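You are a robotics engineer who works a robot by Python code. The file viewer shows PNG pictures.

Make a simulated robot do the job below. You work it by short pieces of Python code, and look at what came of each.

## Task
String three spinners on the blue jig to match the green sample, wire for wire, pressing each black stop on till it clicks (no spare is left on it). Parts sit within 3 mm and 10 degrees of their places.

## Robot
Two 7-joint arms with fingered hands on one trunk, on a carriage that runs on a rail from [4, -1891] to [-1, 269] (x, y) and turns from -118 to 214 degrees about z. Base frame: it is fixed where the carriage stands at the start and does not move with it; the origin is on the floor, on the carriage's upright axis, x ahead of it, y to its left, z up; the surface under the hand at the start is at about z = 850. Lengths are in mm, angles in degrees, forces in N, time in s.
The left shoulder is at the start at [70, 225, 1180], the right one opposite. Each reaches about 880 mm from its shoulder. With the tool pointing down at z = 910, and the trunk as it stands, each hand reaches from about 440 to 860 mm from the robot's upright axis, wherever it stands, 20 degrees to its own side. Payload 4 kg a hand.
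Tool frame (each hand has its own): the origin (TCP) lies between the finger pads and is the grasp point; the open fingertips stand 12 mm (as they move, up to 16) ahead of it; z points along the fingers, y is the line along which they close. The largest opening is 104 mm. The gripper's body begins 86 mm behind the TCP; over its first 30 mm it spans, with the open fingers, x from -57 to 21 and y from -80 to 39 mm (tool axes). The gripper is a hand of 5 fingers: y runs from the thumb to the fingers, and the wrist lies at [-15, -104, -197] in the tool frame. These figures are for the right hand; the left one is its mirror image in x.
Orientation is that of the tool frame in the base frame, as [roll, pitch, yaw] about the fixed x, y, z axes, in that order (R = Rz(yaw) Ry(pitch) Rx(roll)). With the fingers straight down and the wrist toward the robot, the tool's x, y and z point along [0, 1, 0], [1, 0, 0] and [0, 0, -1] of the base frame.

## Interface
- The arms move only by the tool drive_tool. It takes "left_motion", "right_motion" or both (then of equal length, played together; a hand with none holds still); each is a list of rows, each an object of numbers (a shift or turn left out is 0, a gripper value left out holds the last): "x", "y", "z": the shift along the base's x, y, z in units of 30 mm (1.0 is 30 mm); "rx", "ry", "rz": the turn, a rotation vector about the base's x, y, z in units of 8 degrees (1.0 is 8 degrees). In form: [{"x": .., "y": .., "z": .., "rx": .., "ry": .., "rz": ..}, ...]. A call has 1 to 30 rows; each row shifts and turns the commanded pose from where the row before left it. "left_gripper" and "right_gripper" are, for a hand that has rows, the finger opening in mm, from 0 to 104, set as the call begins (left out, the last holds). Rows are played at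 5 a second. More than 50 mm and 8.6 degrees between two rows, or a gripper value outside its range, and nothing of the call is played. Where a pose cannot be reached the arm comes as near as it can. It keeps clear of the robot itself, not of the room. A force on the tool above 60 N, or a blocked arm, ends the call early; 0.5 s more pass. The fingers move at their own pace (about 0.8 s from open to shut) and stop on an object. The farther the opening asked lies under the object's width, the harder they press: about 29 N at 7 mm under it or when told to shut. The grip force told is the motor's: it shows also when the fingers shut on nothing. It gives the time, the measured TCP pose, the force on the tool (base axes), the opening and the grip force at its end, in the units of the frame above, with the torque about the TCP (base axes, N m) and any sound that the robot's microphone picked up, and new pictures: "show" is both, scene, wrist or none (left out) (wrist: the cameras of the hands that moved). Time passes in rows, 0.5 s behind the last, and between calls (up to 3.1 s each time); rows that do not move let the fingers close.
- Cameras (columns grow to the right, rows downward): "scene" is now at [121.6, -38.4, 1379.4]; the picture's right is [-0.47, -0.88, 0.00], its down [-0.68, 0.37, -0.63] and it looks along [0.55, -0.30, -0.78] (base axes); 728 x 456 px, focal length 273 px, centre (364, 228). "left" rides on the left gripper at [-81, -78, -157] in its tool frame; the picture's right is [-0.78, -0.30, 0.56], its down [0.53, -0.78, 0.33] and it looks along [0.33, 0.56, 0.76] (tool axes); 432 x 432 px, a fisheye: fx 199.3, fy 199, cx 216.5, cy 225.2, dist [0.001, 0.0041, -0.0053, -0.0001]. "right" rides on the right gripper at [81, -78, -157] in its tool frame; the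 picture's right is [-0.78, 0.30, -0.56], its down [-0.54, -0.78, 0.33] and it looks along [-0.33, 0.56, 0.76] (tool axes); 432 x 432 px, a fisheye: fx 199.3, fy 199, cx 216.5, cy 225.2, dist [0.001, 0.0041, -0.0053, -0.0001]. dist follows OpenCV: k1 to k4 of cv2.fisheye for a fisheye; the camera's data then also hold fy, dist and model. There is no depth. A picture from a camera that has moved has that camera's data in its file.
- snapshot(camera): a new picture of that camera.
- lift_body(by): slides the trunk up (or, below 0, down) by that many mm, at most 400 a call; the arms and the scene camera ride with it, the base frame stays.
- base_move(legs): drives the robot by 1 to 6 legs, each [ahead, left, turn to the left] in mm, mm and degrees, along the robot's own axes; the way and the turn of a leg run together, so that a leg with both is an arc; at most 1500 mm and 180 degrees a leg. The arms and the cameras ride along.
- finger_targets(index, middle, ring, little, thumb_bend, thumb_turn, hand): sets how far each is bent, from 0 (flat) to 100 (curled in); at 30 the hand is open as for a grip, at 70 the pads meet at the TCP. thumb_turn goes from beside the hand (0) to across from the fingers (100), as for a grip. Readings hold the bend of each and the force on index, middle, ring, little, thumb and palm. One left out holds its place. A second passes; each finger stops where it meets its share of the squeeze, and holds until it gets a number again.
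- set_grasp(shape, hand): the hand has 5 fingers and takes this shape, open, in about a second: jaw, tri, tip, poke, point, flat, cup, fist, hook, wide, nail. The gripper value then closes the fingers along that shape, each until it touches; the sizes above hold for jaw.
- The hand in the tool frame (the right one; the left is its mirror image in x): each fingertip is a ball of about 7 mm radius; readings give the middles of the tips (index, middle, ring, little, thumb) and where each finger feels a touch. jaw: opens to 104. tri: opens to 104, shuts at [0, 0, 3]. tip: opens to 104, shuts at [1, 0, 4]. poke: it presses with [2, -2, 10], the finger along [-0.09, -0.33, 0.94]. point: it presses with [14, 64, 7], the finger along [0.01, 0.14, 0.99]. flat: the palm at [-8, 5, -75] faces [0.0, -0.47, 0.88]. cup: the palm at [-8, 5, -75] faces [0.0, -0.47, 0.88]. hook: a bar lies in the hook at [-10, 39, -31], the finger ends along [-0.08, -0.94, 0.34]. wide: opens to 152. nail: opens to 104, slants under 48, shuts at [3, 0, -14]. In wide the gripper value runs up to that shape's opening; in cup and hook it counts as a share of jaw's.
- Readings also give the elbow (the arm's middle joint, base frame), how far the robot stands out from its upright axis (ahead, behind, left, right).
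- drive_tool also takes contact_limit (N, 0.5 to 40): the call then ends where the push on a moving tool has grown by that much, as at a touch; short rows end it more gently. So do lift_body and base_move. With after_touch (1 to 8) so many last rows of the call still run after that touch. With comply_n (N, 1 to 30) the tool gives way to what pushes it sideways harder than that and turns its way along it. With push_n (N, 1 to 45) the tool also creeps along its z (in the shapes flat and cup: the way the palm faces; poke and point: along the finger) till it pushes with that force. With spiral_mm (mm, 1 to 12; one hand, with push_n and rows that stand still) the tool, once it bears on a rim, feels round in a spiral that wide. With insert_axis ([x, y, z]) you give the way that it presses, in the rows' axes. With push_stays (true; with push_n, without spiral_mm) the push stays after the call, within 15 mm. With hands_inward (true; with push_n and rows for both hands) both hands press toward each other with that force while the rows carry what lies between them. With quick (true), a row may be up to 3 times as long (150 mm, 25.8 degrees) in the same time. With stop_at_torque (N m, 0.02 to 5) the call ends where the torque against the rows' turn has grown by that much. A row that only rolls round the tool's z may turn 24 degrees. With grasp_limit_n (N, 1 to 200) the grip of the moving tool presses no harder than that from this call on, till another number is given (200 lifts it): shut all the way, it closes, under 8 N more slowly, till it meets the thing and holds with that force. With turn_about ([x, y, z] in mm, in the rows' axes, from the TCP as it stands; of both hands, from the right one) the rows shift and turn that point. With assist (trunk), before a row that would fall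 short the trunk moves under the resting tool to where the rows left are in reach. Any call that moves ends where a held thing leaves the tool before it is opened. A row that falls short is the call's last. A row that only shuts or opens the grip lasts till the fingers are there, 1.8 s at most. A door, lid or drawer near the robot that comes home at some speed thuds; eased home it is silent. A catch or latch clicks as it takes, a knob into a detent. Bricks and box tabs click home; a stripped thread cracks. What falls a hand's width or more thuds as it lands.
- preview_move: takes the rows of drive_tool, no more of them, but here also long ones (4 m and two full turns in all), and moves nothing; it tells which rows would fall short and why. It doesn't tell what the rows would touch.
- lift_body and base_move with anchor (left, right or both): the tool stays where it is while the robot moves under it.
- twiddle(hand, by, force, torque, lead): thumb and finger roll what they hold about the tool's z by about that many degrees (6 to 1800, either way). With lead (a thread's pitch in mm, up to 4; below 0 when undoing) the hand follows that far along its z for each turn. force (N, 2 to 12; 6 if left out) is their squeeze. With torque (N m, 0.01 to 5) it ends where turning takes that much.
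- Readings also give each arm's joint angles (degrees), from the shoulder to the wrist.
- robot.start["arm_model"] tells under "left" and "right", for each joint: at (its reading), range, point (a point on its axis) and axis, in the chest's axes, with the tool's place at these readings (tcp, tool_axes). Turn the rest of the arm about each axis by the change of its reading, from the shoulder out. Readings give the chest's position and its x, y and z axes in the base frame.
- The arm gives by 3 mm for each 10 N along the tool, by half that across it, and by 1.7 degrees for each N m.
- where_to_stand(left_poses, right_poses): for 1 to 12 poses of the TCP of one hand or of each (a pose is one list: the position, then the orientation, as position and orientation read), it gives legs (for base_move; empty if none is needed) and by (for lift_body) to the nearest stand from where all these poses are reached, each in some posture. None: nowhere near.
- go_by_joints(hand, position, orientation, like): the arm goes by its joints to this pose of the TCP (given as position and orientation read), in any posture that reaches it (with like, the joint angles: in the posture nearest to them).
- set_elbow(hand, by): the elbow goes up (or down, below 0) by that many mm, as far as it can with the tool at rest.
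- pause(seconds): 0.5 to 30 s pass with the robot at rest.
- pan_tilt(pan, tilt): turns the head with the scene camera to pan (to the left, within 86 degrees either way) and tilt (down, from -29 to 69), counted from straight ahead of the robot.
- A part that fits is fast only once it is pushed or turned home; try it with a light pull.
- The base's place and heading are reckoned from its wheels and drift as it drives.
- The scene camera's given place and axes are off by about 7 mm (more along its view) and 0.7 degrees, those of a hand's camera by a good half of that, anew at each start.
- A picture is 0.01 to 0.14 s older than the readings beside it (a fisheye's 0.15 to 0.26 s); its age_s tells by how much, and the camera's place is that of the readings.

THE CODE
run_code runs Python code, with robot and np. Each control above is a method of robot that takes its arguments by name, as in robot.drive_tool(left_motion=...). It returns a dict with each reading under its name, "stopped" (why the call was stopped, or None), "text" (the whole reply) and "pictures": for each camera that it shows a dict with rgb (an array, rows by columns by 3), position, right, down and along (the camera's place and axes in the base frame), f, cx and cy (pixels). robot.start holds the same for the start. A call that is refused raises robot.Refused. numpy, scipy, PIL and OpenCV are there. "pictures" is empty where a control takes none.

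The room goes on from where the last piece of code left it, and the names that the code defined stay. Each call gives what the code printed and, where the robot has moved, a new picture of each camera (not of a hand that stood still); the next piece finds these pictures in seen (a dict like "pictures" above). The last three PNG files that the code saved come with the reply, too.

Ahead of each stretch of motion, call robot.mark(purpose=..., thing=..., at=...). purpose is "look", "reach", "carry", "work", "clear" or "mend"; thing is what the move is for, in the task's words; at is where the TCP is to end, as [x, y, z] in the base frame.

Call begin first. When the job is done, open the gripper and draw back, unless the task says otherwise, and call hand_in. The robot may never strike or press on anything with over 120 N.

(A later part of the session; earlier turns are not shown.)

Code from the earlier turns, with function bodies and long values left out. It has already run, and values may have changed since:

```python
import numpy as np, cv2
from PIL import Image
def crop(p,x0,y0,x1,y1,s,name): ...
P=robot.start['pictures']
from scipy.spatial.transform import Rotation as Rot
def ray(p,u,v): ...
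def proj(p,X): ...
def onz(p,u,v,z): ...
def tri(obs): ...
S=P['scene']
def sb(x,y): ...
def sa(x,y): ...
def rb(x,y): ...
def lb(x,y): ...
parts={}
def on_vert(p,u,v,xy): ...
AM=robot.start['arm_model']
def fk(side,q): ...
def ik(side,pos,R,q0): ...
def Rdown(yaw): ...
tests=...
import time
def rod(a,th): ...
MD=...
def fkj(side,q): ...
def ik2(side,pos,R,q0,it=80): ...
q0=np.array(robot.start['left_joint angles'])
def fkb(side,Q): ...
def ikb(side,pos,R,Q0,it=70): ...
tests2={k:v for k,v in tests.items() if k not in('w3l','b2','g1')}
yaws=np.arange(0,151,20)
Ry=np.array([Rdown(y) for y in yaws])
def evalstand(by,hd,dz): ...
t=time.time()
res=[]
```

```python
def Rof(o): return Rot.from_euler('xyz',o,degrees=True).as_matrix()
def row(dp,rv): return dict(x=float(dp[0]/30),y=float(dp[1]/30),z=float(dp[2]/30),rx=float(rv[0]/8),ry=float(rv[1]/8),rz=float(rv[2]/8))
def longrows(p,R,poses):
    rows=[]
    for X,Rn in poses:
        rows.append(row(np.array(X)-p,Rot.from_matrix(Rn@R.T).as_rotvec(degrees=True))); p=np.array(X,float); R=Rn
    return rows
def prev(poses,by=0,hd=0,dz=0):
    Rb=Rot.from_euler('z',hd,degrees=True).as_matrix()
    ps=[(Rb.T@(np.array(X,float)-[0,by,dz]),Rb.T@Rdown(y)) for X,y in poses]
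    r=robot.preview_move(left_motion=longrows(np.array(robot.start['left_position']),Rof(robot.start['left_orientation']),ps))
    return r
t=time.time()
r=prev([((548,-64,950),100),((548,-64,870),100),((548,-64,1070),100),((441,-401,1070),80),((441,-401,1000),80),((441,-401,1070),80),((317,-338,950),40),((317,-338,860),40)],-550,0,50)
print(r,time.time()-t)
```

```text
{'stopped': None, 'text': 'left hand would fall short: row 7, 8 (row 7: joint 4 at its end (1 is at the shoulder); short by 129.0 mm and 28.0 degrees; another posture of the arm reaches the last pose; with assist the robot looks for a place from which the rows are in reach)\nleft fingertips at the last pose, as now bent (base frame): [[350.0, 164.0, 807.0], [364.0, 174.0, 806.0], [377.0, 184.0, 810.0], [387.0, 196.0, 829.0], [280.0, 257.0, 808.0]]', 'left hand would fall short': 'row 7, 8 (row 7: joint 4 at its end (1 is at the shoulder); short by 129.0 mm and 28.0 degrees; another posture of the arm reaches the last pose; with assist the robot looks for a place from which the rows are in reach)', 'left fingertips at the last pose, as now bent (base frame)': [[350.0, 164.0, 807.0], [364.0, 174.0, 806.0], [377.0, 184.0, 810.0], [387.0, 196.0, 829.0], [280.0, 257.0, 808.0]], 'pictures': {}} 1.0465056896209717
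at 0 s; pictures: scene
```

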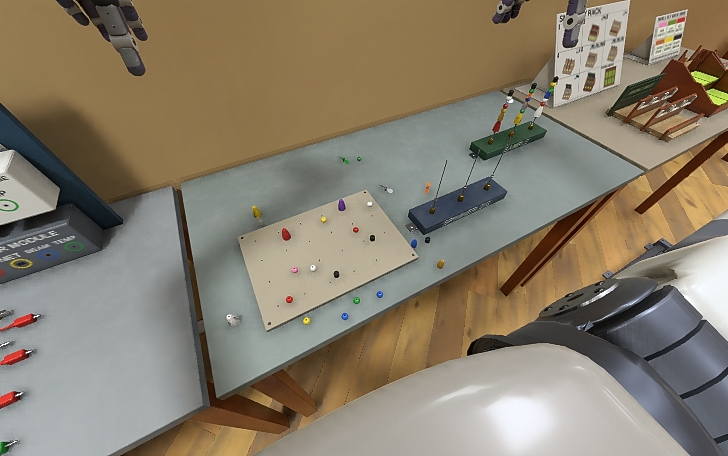

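```python
def ok(r): 
    s=r.get('left hand would fall short'); return s
B=dict(body_wht=(408,90,868),red2=(392,-20,868),wht2=(436,-87,868),oval_blu=(393,-320,862),prop_grn=(761,-314,855),yel2=(340,-35,856),
 body_yel=(662,-21,868),grn1=(741,-357,856),oval_sil=(626,-20,862),blu1=(321,-187,856),blu2=(313,-104,856),prop_org=(533,-463,855),grn2=(332,-139,856))
def trip(X,y,st,wy=70,W=(440,-535)):
    X=np.array(X,float); up=X.copy(); up[2]=1070
    r=prev([((*W,1070),wy),(X+[0,0,100],y),(X,y),(X+[0,0,100],y),((*W,1070),wy),((*W,1000),wy)],*st)
    return r
t=time.time()
st=(-560,0,50)
for n,X in B.items():
    out=[]
    for y in (50,70,90,110,130):
        s=ok(trip(X,y,st)); out.append(f'{y}:'+('ok' if s is None else s[:14]))
    print(n,out)
print(time.time()-t)
```

```text
body_wht ['50:row 2, 3, 4, 5', '70:row 2, 3, 4, 5', '90:row 2, 3, 4, 5', '110:ok', '130:ok']
red2 ['50:row 2, 3, 4, 5', '70:row 2, 3, 4, 5', '90:row 2 (row 2: ', '110:ok', '130:ok']
wht2 ['50:row 2, 3, 4, 5', '70:row 2, 3, 4, 5', '90:ok', '110:ok', '130:ok']
oval_blu ['50:ok', '70:ok', '90:row 2, 4, 5 (r', '110:row 2, 4, 5 (r', '130:ok']
prop_grn ['50:row 2, 3, 4, 5', '70:row 2, 3, 4 (r', '90:ok', '110:ok', '130:ok']
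yel2 ['50:row 2, 5, 6 (r', '70:row 2 (row 2: ', '90:row 2, 5 (row ', '110:row 2, 5, 6 (r', '130:row 2, 3, 4, 5']
body_yel ['50:row 2, 3, 4, 5', '70:row 2, 3, 4, 5', '90:row 2, 3, 4 (r', '110:ok', '130:ok']
grn1 ['50:row 2, 3, 4, 5', '70:ok', '90:ok', '110:ok', '130:ok']
oval_sil ['50:row 2, 3, 4, 5', '70:row 2, 3, 4, 5', '90:row 2, 3, 4 (r', '110:ok', '130:ok']
blu1 ['50:row 2, 5, 6 (r', '70:row 2, 3, 4, 5', '90:row 2, 3, 4, 5', '110:row 2, 3, 4, 5', '130:row 2, 3, 4, 5']
blu2 ['50:row 2, 5, 6 (r', '70:row 2, 3, 5, 6', '90:row 2, 3, 4, 5', '110:row 2, 3, 4, 5', '130:row 2, 3, 4, 5']
prop_org ['50:ok', '70:ok', '90:ok', '110:ok', '130:ok']
grn2 ['50:row 2, 5, 6 (r', '70:row 2, 5 (row ', '90:row 2, 3, 4, 5', '110:row 2, 3, 4, 5', '130:row 2, 3, 4, 5']
34.364882946014404
at 0 s; pictures: scene
```

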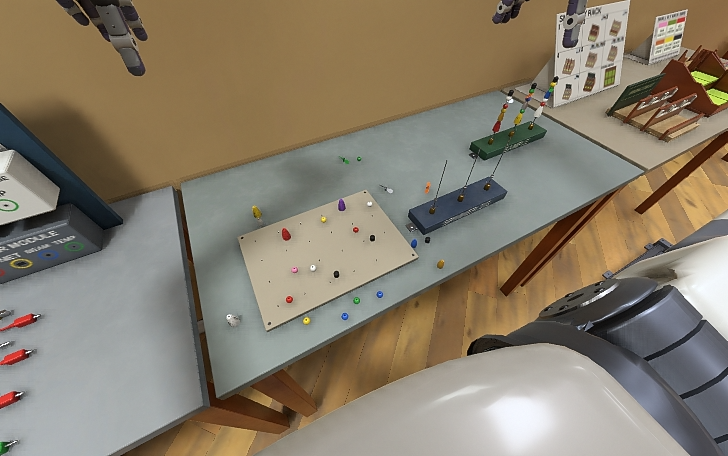

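```python
Ph1=dict(body_wht=(408,90,868),red2=(392,-20,868),red1=(488,-217,868),wht2=(436,-87,868),oval_blu=(393,-320,862),prop_grn=(761,-314,855),yel1=(553,-161,868),stop1=(448,-240,868),
 body_yel=(662,-21,868),grn1=(741,-357,856),oval_sil=(626,-20,862))
Ph2=dict(blu1=(321,-187,856),blu2=(313,-104,856),prop_org=(533,-463,855),grn2=(332,-139,856),stop2=(400,-126,868),stop3=(387,-354,856),body_red=(548,-64,875),oval_gld=(317,-338,862),yel2=(340,-35,856),red2=(392,-20,868),prop_sil=(590,-362,855),wht1=(545,-286,868))
t=time.time()
for st,PP,W,wy in [((-520,0,0),Ph1,(440,-580),70),((-500,30,0),Ph2,(440,-445),80)]:
  print(st)
  for n,X in PP.items():
    out=[]
    for y in (60,75,90,105,120):
        s=ok(trip(X,y,st,wy,W)); out.append(f'{y}:'+('ok' if s is None else s[4:s.index('(')]))
    print('  ',n,out)
print(time.time()-t)
```

```text
(-520, 0, 0)
   body_wht ['60:2, 3, 4, 5 ', '75:2, 3, 4, 5 ', '90:2, 3, 4, 5 ', '105:ok', '120:ok']
   red2 ['60:2, 3, 4, 5 ', '75:2, 3, 4, 5 ', '90:ok', '105:ok', '120:ok']
   red1 ['60:ok', '75:ok', '90:ok', '105:ok', '120:ok']
   wht2 ['60:2, 3, 4, 5 ', '75:ok', '90:ok', '105:ok', '120:ok']
   oval_blu ['60:ok', '75:2, 3, 4, 5 ', '90:2, 3, 4, 5 ', '105:2, 3, 4, 5 ', '120:2, 4 ']
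   prop_grn ['60:2, 3, 4, 5 ', '75:ok', '90:ok', '105:ok', '120:ok']
   yel1 ['60:2, 3, 4 ', '75:ok', '90:ok', '105:ok', '120:ok']
   stop1 ['60:ok', '75:ok', '90:ok', '105:ok', '120:ok']
   body_yel ['60:2, 3, 4, 5 ', '75:2, 3, 4, 5 ', '90:3 ', '105:ok', '120:ok']
   grn1 ['60:2, 3, 4 ', '75:ok', '90:ok', '105:ok', '120:ok']
   oval_sil ['60:2, 3, 4, 5 ', '75:2, 3, 4, 5 ', '90:ok', '105:ok', '120:ok']
(-500, 30, 0)
   blu1 ['60:ok', '75:ok', '90:ok', '105:ok', '120:ok']
   blu2 ['60:2, 3, 4 ', '75:ok', '90:ok', '105:ok', '120:ok']
   prop_org ['60:ok', '75:ok', '90:ok', '105:ok', '120:ok']
   grn2 ['60:2, 3, 4 ', '75:ok', '90:ok', '105:ok', '120:ok']
   stop2 ['60:2, 3, 4 ', '75:ok', '90:ok', '105:ok', '120:ok']
   stop3 ['60:ok', '75:ok', '90:ok', '105:ok', '120:ok']
   body_red ['60:2, 3, 4, 5 ', '75:2, 3, 4, 5 ', '90:ok', '105:ok', '120:ok']
   oval_gld ['60:ok', '75:ok', '90:ok', '105:ok', '120:ok']
   yel2 ['60:2, 3, 4, 5 ', '75:2, 3, 4 ', '90:ok', '105:ok', '120:ok']
   red2 ['60:2, 3, 4, 5 ', '75:2, 3, 4 ', '90:ok', '105:ok', '120:ok']
   prop_sil ['60:ok', '75:ok', '90:ok', '105:ok', '120:ok']
   wht1 ['60:ok', '75:ok', '90:ok', '105:ok', '120:ok']
31.53941249847412
at 0 s; pictures: scene
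```

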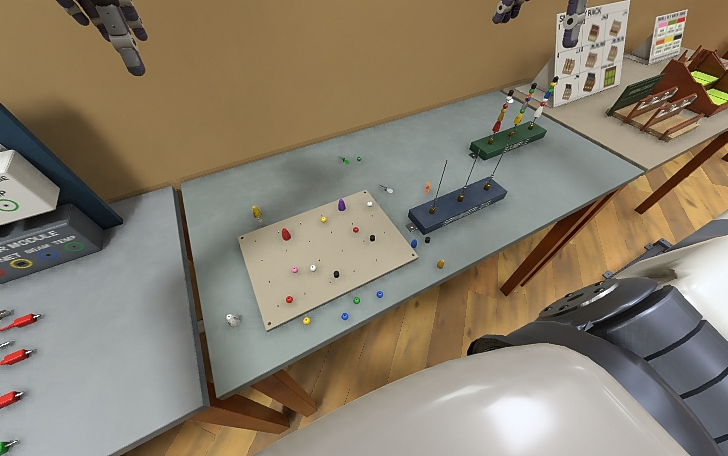

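```python
for n,a,b in [('grn',sb(645,82),sb(692,112)),('sil',sb(848,226),sb(912,258)),('org',sb(1096,212),sb(1083,266))]:
    A=onz(S,*a,857);Bb=onz(S,*b,857);d=Bb-A;print(n,A,Bb,np.linalg.norm(d),np.degrees(np.arctan2(d[1],d[0]))%180)
for n,a,b in [('grn',lb(404,138),lb(457,176)),('sil',lb(632,302),lb(694,340))]:
    A=onz(P['left'],*a,857);Bb=onz(P['left'],*b,857);d=Bb-A;print(n,A,Bb,np.linalg.norm(d),np.degrees(np.arctan2(d[1],d[0]))%180)
for n,a,b in [('grn',rb(735,240),rb(717,291)),('sil',rb(656,458),rb(646,526)),('org',rb(722,662),rb(792,648))]:
    A=onz(P['right'],*a,857);Bb=onz(P['right'],*b,857);d=Bb-A;print(n,A,Bb,np.linalg.norm(d),np.degrees(np.arctan2(d[1],d[0]))%180)
```

```text
grn [ 787.8 -305.4  857. ] [ 746.9 -318.1  857. ] 42.84526433444434 17.2336364455889
sil [ 612.7 -350.4  857. ] [ 573.4 -368.4  857. ] 43.234482781880345 24.631200908101135
org [ 556.  -480.9  857. ] [ 523.5 -447.9  857. ] 46.32913009754095 134.51854792537583
grn [ 789.2 -316.4  857. ] [ 745.8 -325.4  857. ] 44.286806832315456 11.718628132299585
sil [ 614.  -361.4  857. ] [ 572.4 -379.9  857. ] 45.53635633971151 23.93905239151968
grn [ 776.1 -307.2  857. ] [ 731.4 -320.2  857. ] 46.57070485481716 16.23318008315863
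sil [ 603.1 -352.6  857. ] [ 562.1 -370.3  857. ] 44.69277202517412 23.279263364144214
org [ 515.1 -449.9  857. ] [ 545.6 -483.4  857. ] 45.32581294312169 132.40133206691658
at 0 s; pictures: none, as the robot has not moved
```

```python
def headcam(by,hd,pan,tilt,dz=0):
    a=np.radians(hd+pan); t=np.radians(tilt); h=np.radians(hd)
    al=np.array([np.cos(a)*np.cos(t),np.sin(a)*np.cos(t),-np.sin(t)]); rt=np.array([np.sin(a),-np.cos(a),0]); dn=np.cross(al,rt)
    return dict(position=np.array([50*np.cos(h)+81*np.cos(a),by+50*np.sin(h)+81*np.sin(a),1379+dz]),right=rt,down=dn,along=al,f=273.1,cx=364,cy=228)
for pan,tilt in [(0,45),(5,40),(10,45),(10,55),(15,55),(5,60)]:
    c=headcam(-500,7,pan,tilt)
    print(pan,tilt,[proj(c,X).round() for X in [(592,-925,1040),(592,-925,925),(592,-745,1040),(408,90,860),(761,-314,855),(317,-338,860),(440,-580,1035),(340,-35,856)]])
t=time.time()
for st,PP,W,wy in [((-500,7,0),{k:Ph1[k] for k in ('body_wht','oval_blu','body_yel','grn1','oval_sil')},(440,-535),70)]:
  print(st)
  for n,X in PP.items():
    out=[]
    for y in (60,75,90,105,120):
        s=ok(trip(X,y,st,wy,W)); out.append(f'{y}:'+('ok' if s is None else s[4:s.index('(')]))
    print('  ',n,out)
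```

```text
0 45 [array([621., 204.]), array([586., 244.]), array([523., 197.]), array([125., 283.]), array([334., 199.]), array([299., 347.]), array([444., 248.]), array([158., 318.])]
5 40 [array([660., 244.]), array([621., 284.]), array([551., 230.]), array([150., 291.]), array([355., 222.]), array([311., 371.]), array([467., 279.]), array([176., 329.])]
10 45 [array([703., 239.]), array([652., 279.]), array([583., 218.]), array([180., 253.]), array([376., 198.]), array([327., 338.]), array([488., 262.]), array([204., 289.])]
10 55 [array([706., 192.]), array([647., 231.]), array([588., 170.]), array([180., 205.]), array([376., 149.]), array([329., 286.]), array([487., 214.]), array([208., 241.])]
15 55 [array([750., 216.]), array([680., 253.]), array([620., 185.]), array([204., 194.]), array([398., 150.]), array([342., 284.]), array([509., 224.]), array([228., 230.])]
5 60 [array([672., 146.]), array([619., 188.]), array([563., 131.]), array([154., 195.]), array([354., 122.]), array([316., 265.]), array([467., 183.]), array([188., 229.])]
(-500, 7, 0)
   body_wht ['60:2, 3, 4, 5 ', '75:2, 3, 4, 5 ', '90:2, 3, 4, 5 ', '105:ok', '120:ok']
   oval_blu ['60:ok', '75:ok', '90:ok', '105:ok', '120:ok']
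   body_yel ['60:2, 3, 4, 5 ', '75:2, 3, 4, 5 ', '90:ok', '105:ok', '120:ok']
   grn1 ['60:2, 3, 4 ', '75:ok', '90:ok', '105:ok', '120:ok']
   oval_sil ['60:2, 3, 4, 5 ', '75:2, 3, 4, 5 ', '90:ok', '105:ok', '120:ok']
at 0 s; pictures: scene
```

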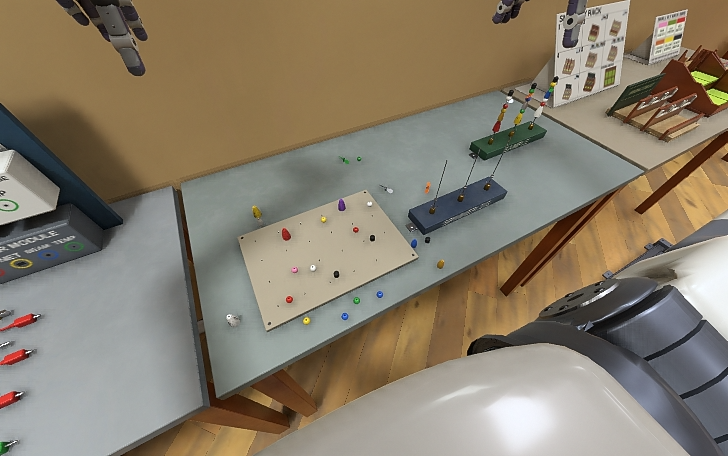

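```python
def snap(cam,n=5):
    acc=None
    for i in range(n):
        r=robot.snapshot(camera=cam); p=r['pictures'][cam]
        acc=p['rgb'].astype(np.float32) if acc is None else acc+p['rgb']
    q=dict(p); q['rgbf']=acc/n; q['rgb']=np.clip(acc/n+0.5,0,255).astype(np.uint8)
    return q
V0={c:snap(c,6) for c in ('scene','left','right')}
def show(r,keys=('clock','stopped','left_position','left_orientation','left_contact_force','left_finger_gap','left_finger_force','left_joint angles','robot x, y, heading','chest position')):
    print({k:r.get(k) for k in keys if k in r})
    for k in r:
        if 'sound' in k or 'hear' in k: print(k,r[k])
robot.mark(purpose='reach',thing='spinner parts and blue jig (stand in front of them)',at=[558,-412,1264])
r=robot.base_move(legs=[[1,-500,0],[0,0,7]]); print(r['text'])
robot.mark(purpose='look',thing='green sample and parts',at=r['left_position'])
r=robot.pan_tilt(pan=9,tilt=48); show(r)
V1={c:snap(c,8) for c in ('scene','left','right')}
crop(V1['scene'],540,180,728,340,6,'a.png')
```

```text
clock: 4.3
left_position: [558.4, -423.3, 1264.3]
left_orientation: [180.0, 0.0, 96.9]
left_contact_force: [-0.5, 0.3, 0.0]
left_ft_torque: [-0.02, -0.03, -0.01]
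left_finger_gap: 103.5
left_finger_force: 0.0
left_shape: jaw
left_bend: [30.0, 30.0, 30.0, 30.0, 30.0, 97.0]
left_finger forces: [0.0, 0.0, 0.0, 0.1, 0.1, 0.0]
left_fingertips: [[-6.1, 58.1, 2.5], [11.3, 59.3, 4.3], [27.4, 60.5, -0.3], [43.2, 56.4, -19.0], [0.9, -58.7, 2.4]]
left_joint angles: [117.3, 18.0, -77.7, 84.0, -100.3, 98.2, -115.7]
left_elbow: [319.3, -157.1, 1336.3]
right_position: [466.7, -925.9, 1260.3]
right_orientation: [-180.0, 0.0, 96.9]
right_contact_force: [0.7, 0.0, 0.1]
right_ft_torque: [0.03, -0.01, -0.02]
right_finger_gap: 103.3
right_finger_force: 0.0
right_shape: jaw
right_bend: [30.0, 30.0, 30.0, 30.0, 30.0, 97.0]
right_finger forces: [0.0, 0.1, 0.1, 0.0, 0.0, 0.0]
right_fingertips: [[6.8, 57.8, 3.3], [-11.3, 58.5, 3.6], [-27.8, 59.5, -0.3], [-43.0, 56.5, -19.4], [-0.4, -59.1, 2.2]]
right_joint angles: [13.0, 100.8, 29.4, 101.5, 100.7, -92.8, 16.7]
right_elbow: [134.2, -1055.2, 1253.9]
trunk travel left (down, up): [-675.0, 265.0]
robot x, y, heading: [0.8, -514.6, 6.8]
stands out: [640.0, 312.0, 1007.0, 1605.0]
chest position: [0.9, -509.7, 1179.1]
chest axes: [[0.9929, 0.1191, 0.0002], [-0.1191, 0.9929, 0.0005], [-0.0001, -0.0005, 1.0]]
head pan, tilt: [-28.2, 51.0]
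{'clock': 5.7, 'stopped': None, 'left_position': [558.7, -423.8, 1264.1], 'left_orientation': [180.0, 0.0, 96.9], 'left_contact_force': [0.1, -0.8, 0.5], 'left_finger_gap': 103.5, 'left_finger_force': 0.0, 'left_joint angles': [117.3, 18.0, -77.7, 84.0, -100.3, 98.2, -115.7], 'robot x, y, heading': [0.8, -514.6, 6.8], 'chest position': [1.2, -509.0, 1180.0]}
at 6 s; pictures: scene, right, left, a.png
```

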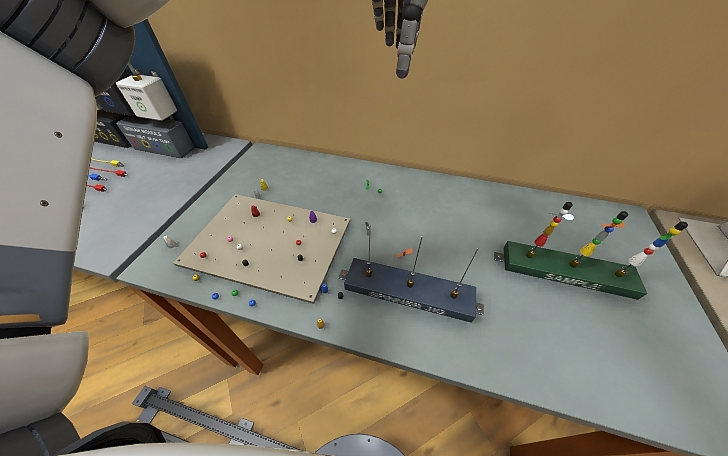

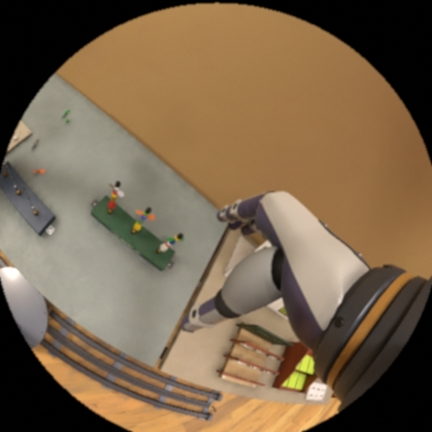

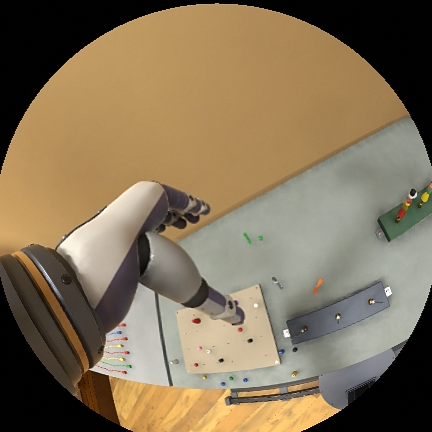

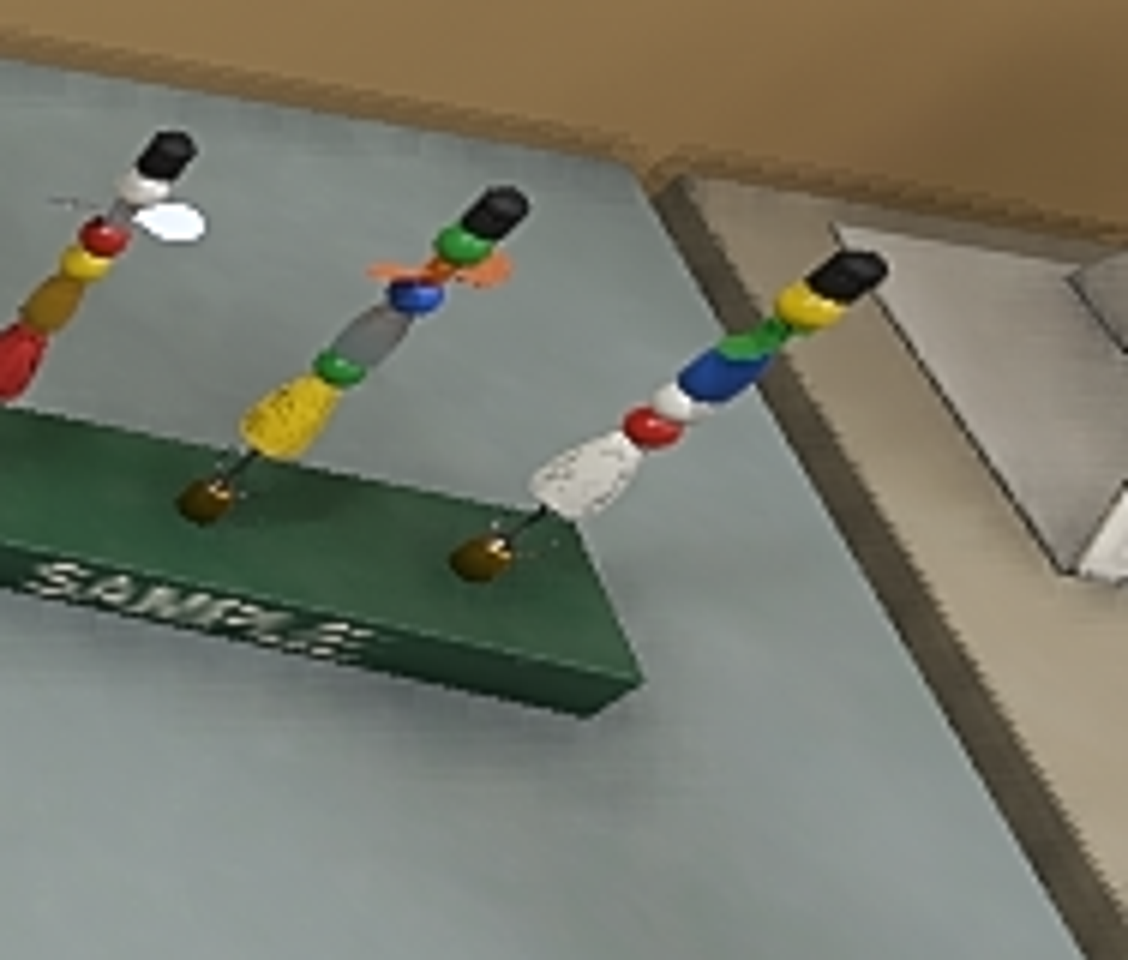

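```python
def projN(p,X):
    d=X-np.array(p['position']); c=np.stack([d@np.array(p['right']),d@np.array(p['down']),d@np.array(p['along'])],-1)
    if p.get('model')=='fisheye':
        r=np.hypot(c[...,0],c[...,1]); t=np.arctan2(r,c[...,2]); k=p['dist']
        td=t*(1+k[0]*t**2+k[1]*t**4+k[2]*t**6+k[3]*t**8)/np.maximum(r,1e-9)
        return np.stack([p['cx']+p['f']*td*c[...,0],p['cy']+p['fy']*td*c[...,1]],-1)
    return np.stack([p['cx']+p['f']*c[...,0]/c[...,2],p['cy']+p['f']*c[...,1]/c[...,2]],-1)
def vview(p,X,half=20,s=10,halfy=None,interp=cv2.INTER_CUBIC):
    # virtual view looking straight at X, up = world z; s px per mm
    X=np.array(X,float); a=X-p['position']; a/=np.linalg.norm(a); r=np.cross(a,[0,0,1.]); r/=np.linalg.norm(r); d=np.cross(a,r)
    hy=halfy or half
    gx,gy=np.meshgrid((np.arange(2*half*s)+0.5)/s-half,(np.arange(2*hy*s)+0.5)/s-hy)
    uv=projN(p,X+gx[...,None]*r+gy[...,None]*d).astype(np.float32)
    return cv2.remap(p['rgb'],uv[...,0],uv[...,1],interp)
def montage(ims,name,cols=None,labels=None):
    cols=cols or len(ims); h=max(i.shape[0] for i in ims); w=max(i.shape[1] for i in ims)
    rows=-(-len(ims)//cols); M=np.zeros((rows*(h+4),cols*(w+4),3),np.uint8)
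    for k,i in enumerate(ims):
        i=np.ascontiguousarray(i)
        if labels: cv2.putText(i,str(labels[k]),(3,14),cv2.FONT_HERSHEY_SIMPLEX,0.45,(255,255,255),1)
        M[(k//cols)*(h+4):(k//cols)*(h+4)+i.shape[0],(k%cols)*(w+4):(k%cols)*(w+4)+i.shape[1]]=i
    Image.fromarray(M).save(name)
S1=V1['scene']
montage([vview(S1,(592,y,975),35,6,75) for y in (-745,-835,-925)],'a.png')
montage([vview(S1,(442,y,965),35,6,75) for y in (-401,-491,-581)],'b.png')
ns=['body_wht','body_yel','oval_sil','prop_grn','prop_sil','prop_org','oval_gld','stop3']
montage([vview(V0['scene'],parts[n],28,5) for n in ns[:4]]+[vview(S1,parts[n],28,5) for n in ns[:4]]+[vview(V0['scene'],parts[n],28,5) for n in ns[4:]]+[vview(S1,parts[n],28,5) for n in ns[4:]],'c.png',4)
```

```text
at 6 s; pictures: a.png, b.png, c.png
```

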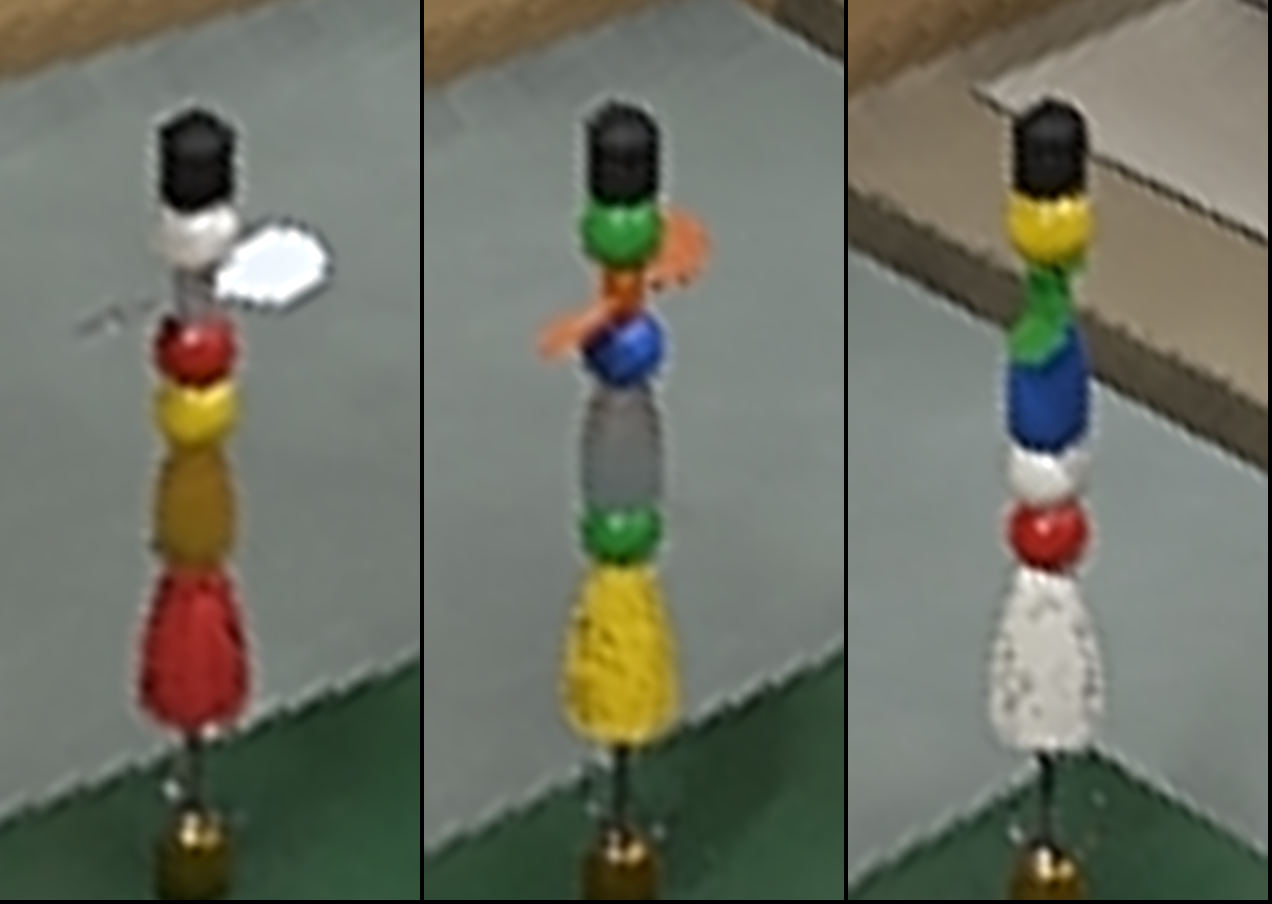

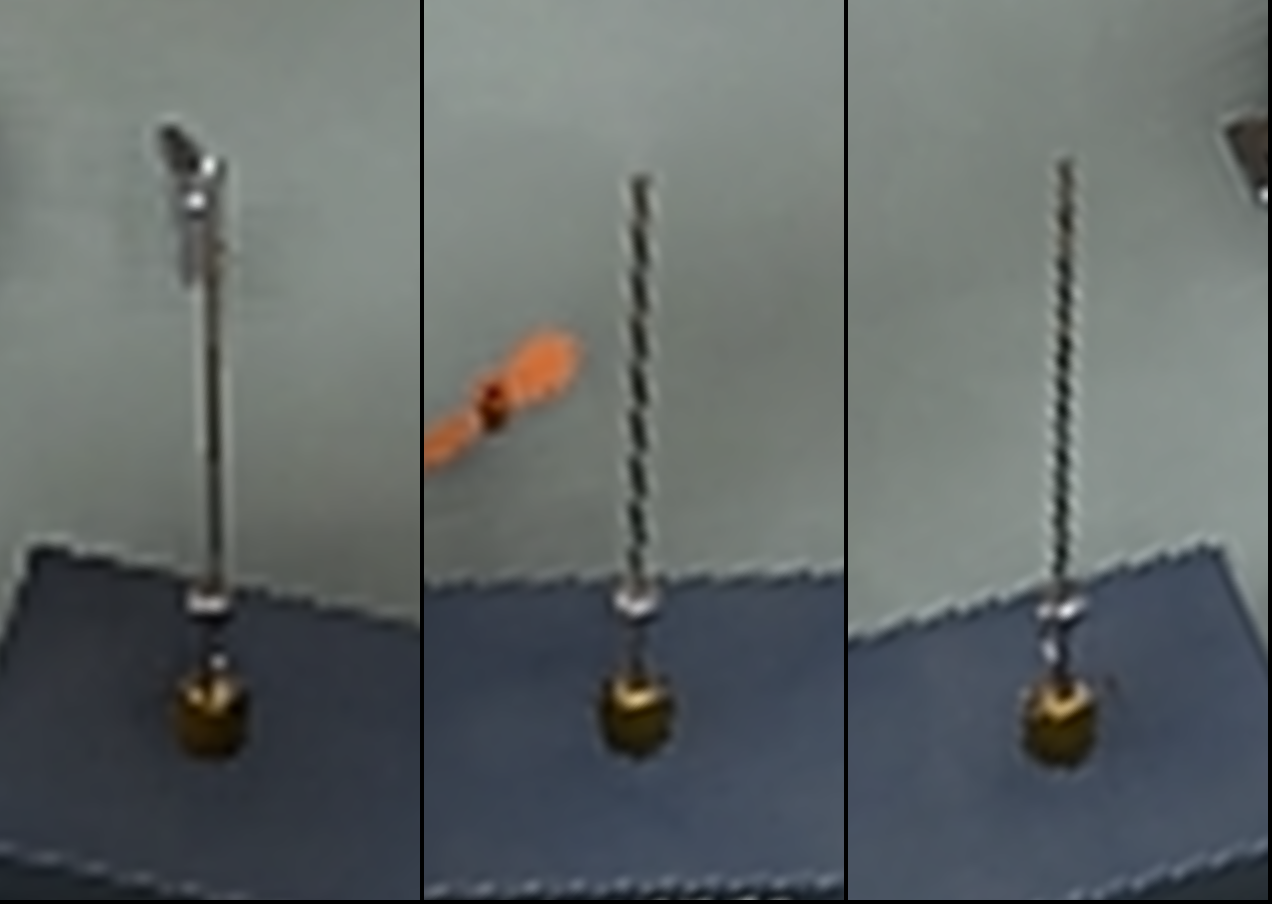

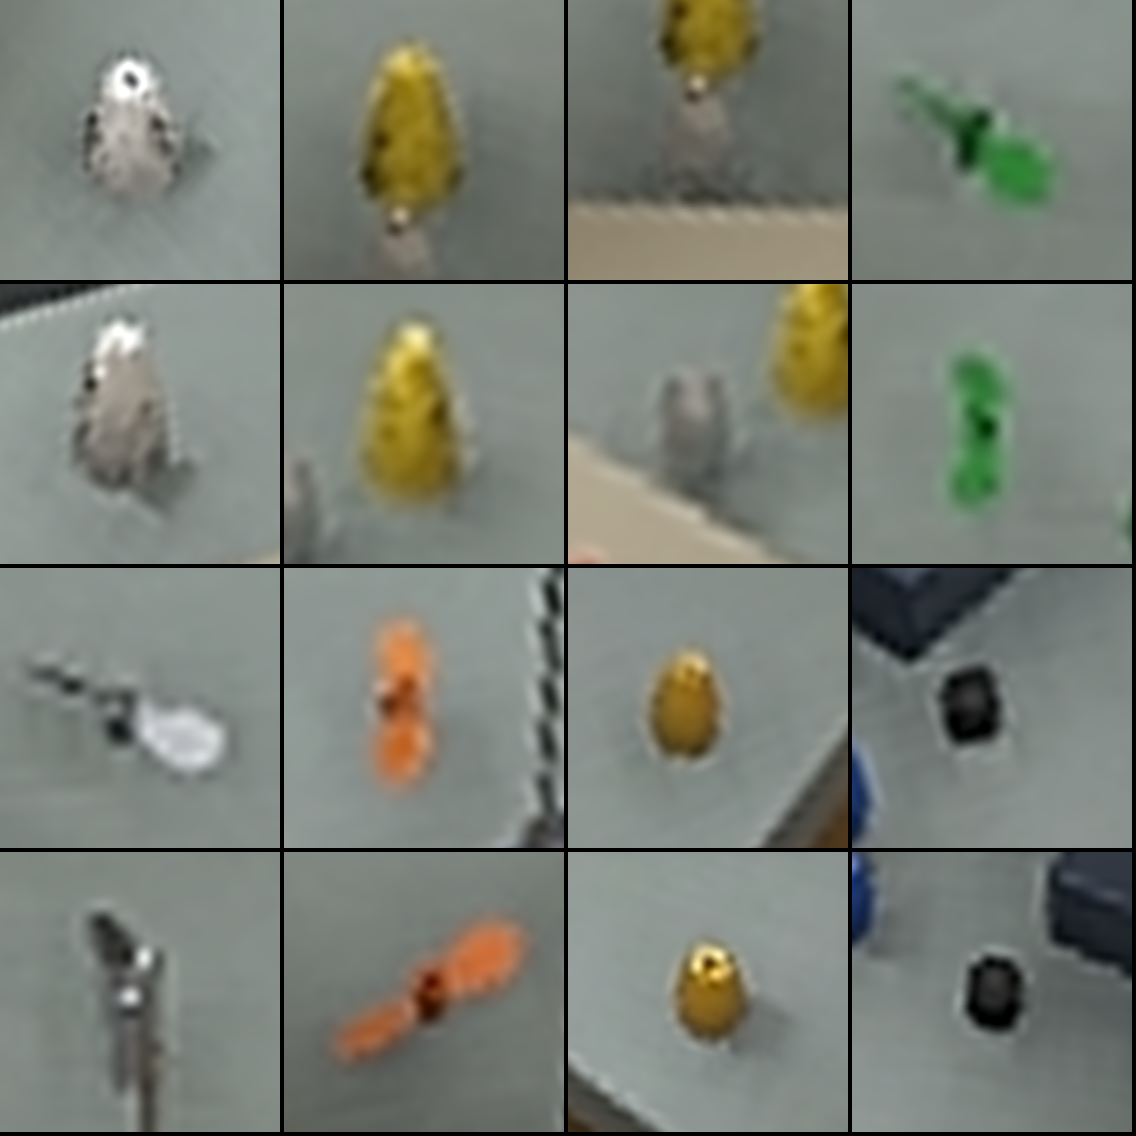

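```python
ST={'r':r}
def cur():
    r=ST['r']; return np.array(r['left_position'],float),Rof(r['left_orientation'])
def call(name,**kw):
    r=getattr(robot,name)(**kw)
    if 'left_position' in r: ST['r']=r
    return r
def pathrows(p0,R0,pts,R1,step=40,astep=7.0,blend=25,rot_frac=(0,1)):
    # polyline with rounded corners, eased at both ends
    W=[np.array(p0,float)]+[np.array(p,float) for p in pts]
    Q=[W[0]]
    for i in range(1,len(W)-1):
        a=W[i-1]-W[i]; b=W[i+1]-W[i]; la=np.linalg.norm(a); lb_=np.linalg.norm(b); d=min(blend,la/2,lb_/2)
        A=W[i]+a/la*d; Bq=W[i]+b/lb_*d
        for t in np.linspace(0,1,9): Q.append((1-t)**2*A+2*t*(1-t)*W[i]+t*t*Bq)
    Q.append(W[-1]); Q=np.array(Q); s=np.r_[0,np.cumsum(np.linalg.norm(np.diff(Q,axis=0),axis=1))]; L=max(s[-1],1e-6)
    rv=Rot.from_matrix(R1@R0.T).as_rotvec(degrees=True); ang=np.linalg.norm(rv)
    n=max(1,int(np.ceil(max(L/step,ang/(rot_frac[1]-rot_frac[0])/astep))))
    if n>=3: w=np.r_[0.45,0.85,np.ones(n-3),0.85,0.45] if n>3 else np.array([0.5,1,1,0.5])
    else: w=np.ones(n)
    u=np.r_[0,np.cumsum(w)]/w.sum()
    Pp=np.stack([np.interp(u*L,s,Q[:,k]) for k in range(3)],1)
    ur=np.clip((u-rot_frac[0])/(rot_frac[1]-rot_frac[0]),0,1)
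    return [row(Pp[i+1]-Pp[i],rv*(ur[i+1]-ur[i])) for i in range(len(w))]
def go(pts,R1=None,grip=None,step=40,blend=25,rot_frac=(0,1),check=True,**kw):
    p0,R0=cur()
    if R1 is None: R1=R0
    elif np.isscalar(R1): R1=Rdown(R1)
    rows=pathrows(p0,R0,pts,R1,step,blend=blend,rot_frac=rot_frac)
    if check:
        s=robot.preview_move(left_motion=rows).get('left hand would fall short')
        if s: raise RuntimeError('short: '+s)
    if grip is not None: kw['left_gripper']=grip
    r=call('drive_tool',left_motion=rows,**kw); show(r); return r
VIEWS=[]
def look(cam='left',n=4,tag=''):
    p=snap(cam,n); p['cam']=cam; p['tag']=tag; p['r']=ST['r']; VIEWS.append(p); return p
for V,rr,tg in ((V0,robot.start,'start'),(V1,ST['r'],'stand1')):
    for c,p in V.items(): p['cam']=c; p['tag']=tg; p['r']=rr; VIEWS.append(p)
robot.mark(purpose='reach',thing='white body',at=[408,90,872])
r=call('set_grasp',shape='tip',hand='left'); print(r['left_fingertips'],r['left_bend'],r['left_finger_gap'])
r=go([(490,-190,1090)],108,grip=36)
print(r['left_fingertips'],r['left_bend'])
L=look(tag='way1'); crop(L,0,0,432,432,2.5,'a.png')
```

```text
[[-1.2, 57.5, 2.6], [8.6, -3.5, -46.3], [25.6, -7.1, -50.8], [37.1, -8.5, -56.9], [0.9, -58.7, 2.4]] [31.0, 92.0, 92.0, 92.0, 30.0, 97.0] 102.9
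{'clock': 8.9, 'stopped': None, 'left_position': [490.2, -190.7, 1088.7], 'left_orientation': [-179.9, 0.2, 107.6], 'left_contact_force': [-0.6, 0.6, -0.4], 'left_finger_gap': 34.5, 'left_finger_force': 0.0, 'left_joint angles': [100.7, 61.7, -82.6, 119.9, -111.4, 88.2, -112.3], 'robot x, y, heading': [0.8, -514.6, 6.8], 'chest position': [1.2, -509.1, 1180.0]}
[[0.5, 24.9, 4.4], [8.4, -3.5, -47.5], [25.8, -7.5, -54.4], [37.0, -7.7, -62.0], [-0.6, -26.4, 2.8]] [56.0, 93.0, 95.0, 96.0, 57.0, 100.0]
at 9 s; pictures: scene, left, a.png
```

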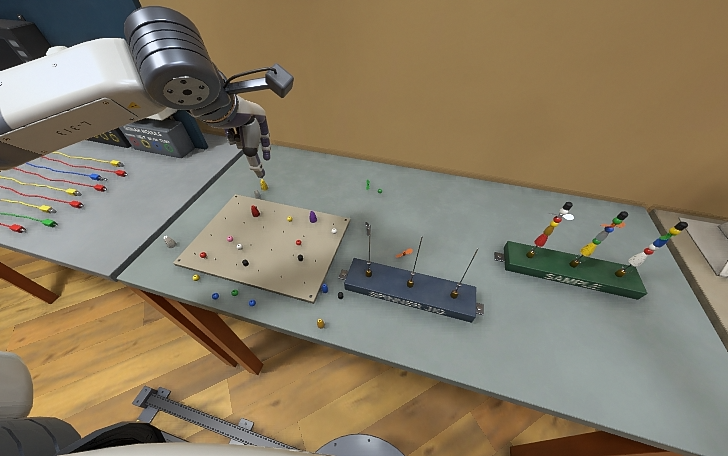

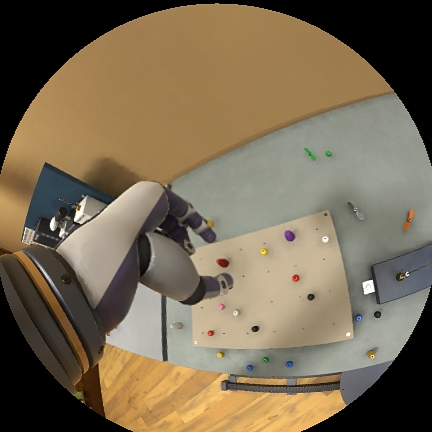

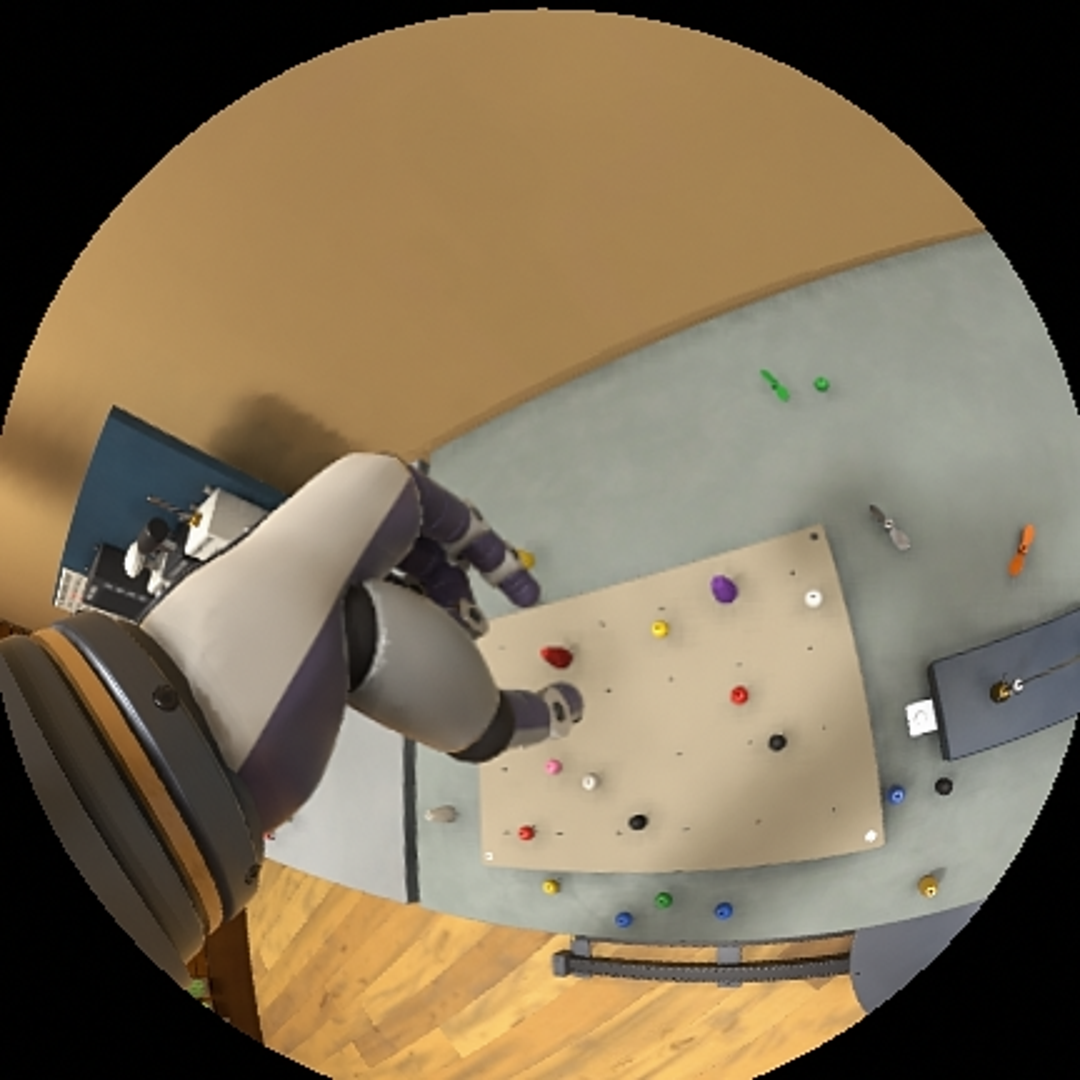

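```python
from scipy import ndimage as ndi
from scipy.spatial import ConvexHull
zz=np.linspace(-1,1,15)
SH=dict(bead=np.c_[np.sqrt(49-(6.6*zz)**2),6.6*zz], oval=np.c_[7*np.sqrt(1-(zz*11/11.8)**2),11*zz],
        stop=np.array([[6,-6],[6,6.]]), body=np.array([[7.5,-16],[9,-13],[9.5,-9],[9.3,-5],[8.5,1],[7.3,7],[5.8,12],[4,16.]]))
def kind(n): return 'body' if n.startswith('body') else 'oval' if n.startswith('oval') else 'stop' if n.startswith('stop') else 'prop' if n.startswith('prop') else 'bead'
def vbasis(p,X):
    a=np.array(X,float)-p['position']; D=np.linalg.norm(a); a/=D; r=np.cross(a,[0,0,1.]); r/=np.linalg.norm(r); return a,r,np.cross(a,r),D
def sample(p,X):
    uv=projN(p,X); im=p.get('rgbf'); im=p['rgb'].astype(np.float32) if im is None else im
    if 'spl' not in p: p['spl']=[ndi.spline_filter(im[...,c],3) for c in range(3)]
    return np.stack([ndi.map_coordinates(p['spl'][c],[uv[...,1],uv[...,0]],order=3,prefilter=False,mode='nearest') for c in range(3)],-1)
def silhouette(p,X,prof,n=48,axis=(0,0,1)):
    a,r,d,D=vbasis(p,X); th=np.linspace(0,2*np.pi,48,endpoint=False)
    w=np.array(axis,float); e1=np.cross(w,[0,1,0.]); e1/=np.linalg.norm(e1); e2=np.cross(w,e1)
    pts=(prof[:,0,None,None]*(np.cos(th)[:,None]*e1+np.sin(th)[:,None]*e2)+prof[:,1,None,None]*w).reshape(-1,3)
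    k=D/(D+pts@a); q=np.c_[pts@r*k,pts@d*k]; h=q[ConvexHull(q).vertices]; h=np.vstack([h,h[:1]])
    s=np.r_[0,np.cumsum(np.linalg.norm(np.diff(h,axis=0),axis=1))]
    f=lambda t: np.c_[np.interp(t%s[-1],s,h[:,0]),np.interp(t%s[-1],s,h[:,1])]
    t=np.arange(n)/n*s[-1]; c=f(t); T=f(t+0.7)-f(t-0.7); N=np.c_[T[:,1],-T[:,0]]; N/=np.linalg.norm(N,axis=1)[:,None]
    return c,N
def lin(c): return c
def blob(p,X,prof,rad=12):
    a,r,d,D=vbasis(p,X); g=np.arange(-34,34.1,0.5); gx,gy=np.meshgrid(g,g)
    I=sample(p,X+gx[...,None]*r+gy[...,None]*d); c,N=silhouette(p,X,prof)
    px=D/p['f']; best=np.zeros_like(gx)
    Gy=np.gradient(ndi.gaussian_filter(I,(1,1,0)),axis=0); Gx=np.gradient(ndi.gaussian_filter(I,(1,1,0)),axis=1)
    for ci,ni in zip(c,N):
        e=np.sqrt(np.linalg.norm(Gx*ni[0]+Gy*ni[1],axis=-1))
        best+=np.roll(e,(-int(round(ci[1]*2)),-int(round(ci[0]*2))),(0,1))
    best[np.hypot(gx,gy)>rad]=0; i=np.unravel_index(best.argmax(),best.shape)
    return X+gx[i]*r+gy[i]*d
def fit(p,X,prof,rad=0,keep=None,dbg=False,half=22,s=8,axis=(0,0,1)):
    X=np.array(X,float)
    if rad: X=blob(p,X,prof,rad)
    for it in range(4):
        a,r,d,D=vbasis(p,X); px=D/p['f']; c,N=silhouette(p,X,prof,axis=axis)
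        w_=max(1.5*px,1.5); t=np.linspace(-w_,w_,31)
        q=c[:,None]+N[:,None]*t[None,:,None]
        I=sample(p,X+q[...,0,None]*r+q[...,1,None]*d)
        G=np.linalg.norm(np.gradient(I,axis=1),axis=-1); G2=G**4
        off=(G2*t).sum(1)/G2.sum(1); st=G.max(1)
        w0=np.minimum(st/np.median(st),1.3)
        if keep is not None: w0=w0*keep(X+c[:,0,None]*r+c[:,1,None]*d,c,N)
        A=np.c_[N,np.ones(len(N))]; w=w0.copy()
        for k in range(6):
            sol=np.linalg.solve((A*w[:,None]).T@A+np.diag([1e-3,1e-3,1.0]),(A*w[:,None]).T@off); res=off-A@sol
            w=w0/(1+(res/(0.25*px))**2)
        Xo=X; X=X+sol[0]*r+sol[1]*d
    out=dict(X=X,uv=proj(p,X),rms=float(np.sqrt((w0*res**2).sum()/w0.sum())/px),dil=float(sol[2]),px=px)
    if dbg:
        im=vview(p,Xo,half,s).copy()
        for ci,ni,o,wi in zip(c,N,off,w0):
            e=(ci+sol[:2]+half)*s; cv2.circle(im,(int(e[0]),int(e[1])),1,(0,255,255) if wi>0 else (90,90,90),-1)
            if wi>0: e=(ci+ni*o+half)*s; cv2.circle(im,(int(e[0]),int(e[1])),1,(255,0,255),-1)
        out['im']=im
    return out
FE=[n for n in parts if kind(n) in('bead','oval','stop') and not n.startswith(('scr','post'))]
print(FE)
ims=[];lab=[]
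for n in FE:
    f=fit(L,parts[n],SH[kind(n)],rad=12,dbg=True,half=16,s=6); ims.append(f['im']); lab.append(f"{n} {f['rms']:.2f} {f['dil']:.1f}")
montage(ims,'a.png',6,lab)
ims=[];lab=[]
for n in FE:
    f=fit(S1,parts[n],SH[kind(n)],rad=12,dbg=True,half=16,s=6); ims.append(f['im']); lab.append(f"{n} {f['rms']:.2f} {f['dil']:.1f}")
montage(ims,'b.png',6,lab)
```

```text
['oval_sil', 'oval_blu', 'oval_gld', 'wht1', 'wht2', 'yel1', 'yel2', 'red1', 'red2', 'pink', 'grn1', 'grn2', 'blu1', 'blu2', 'stop1', 'stop2', 'stop3']
at 9 s; pictures: a.png, b.png
```

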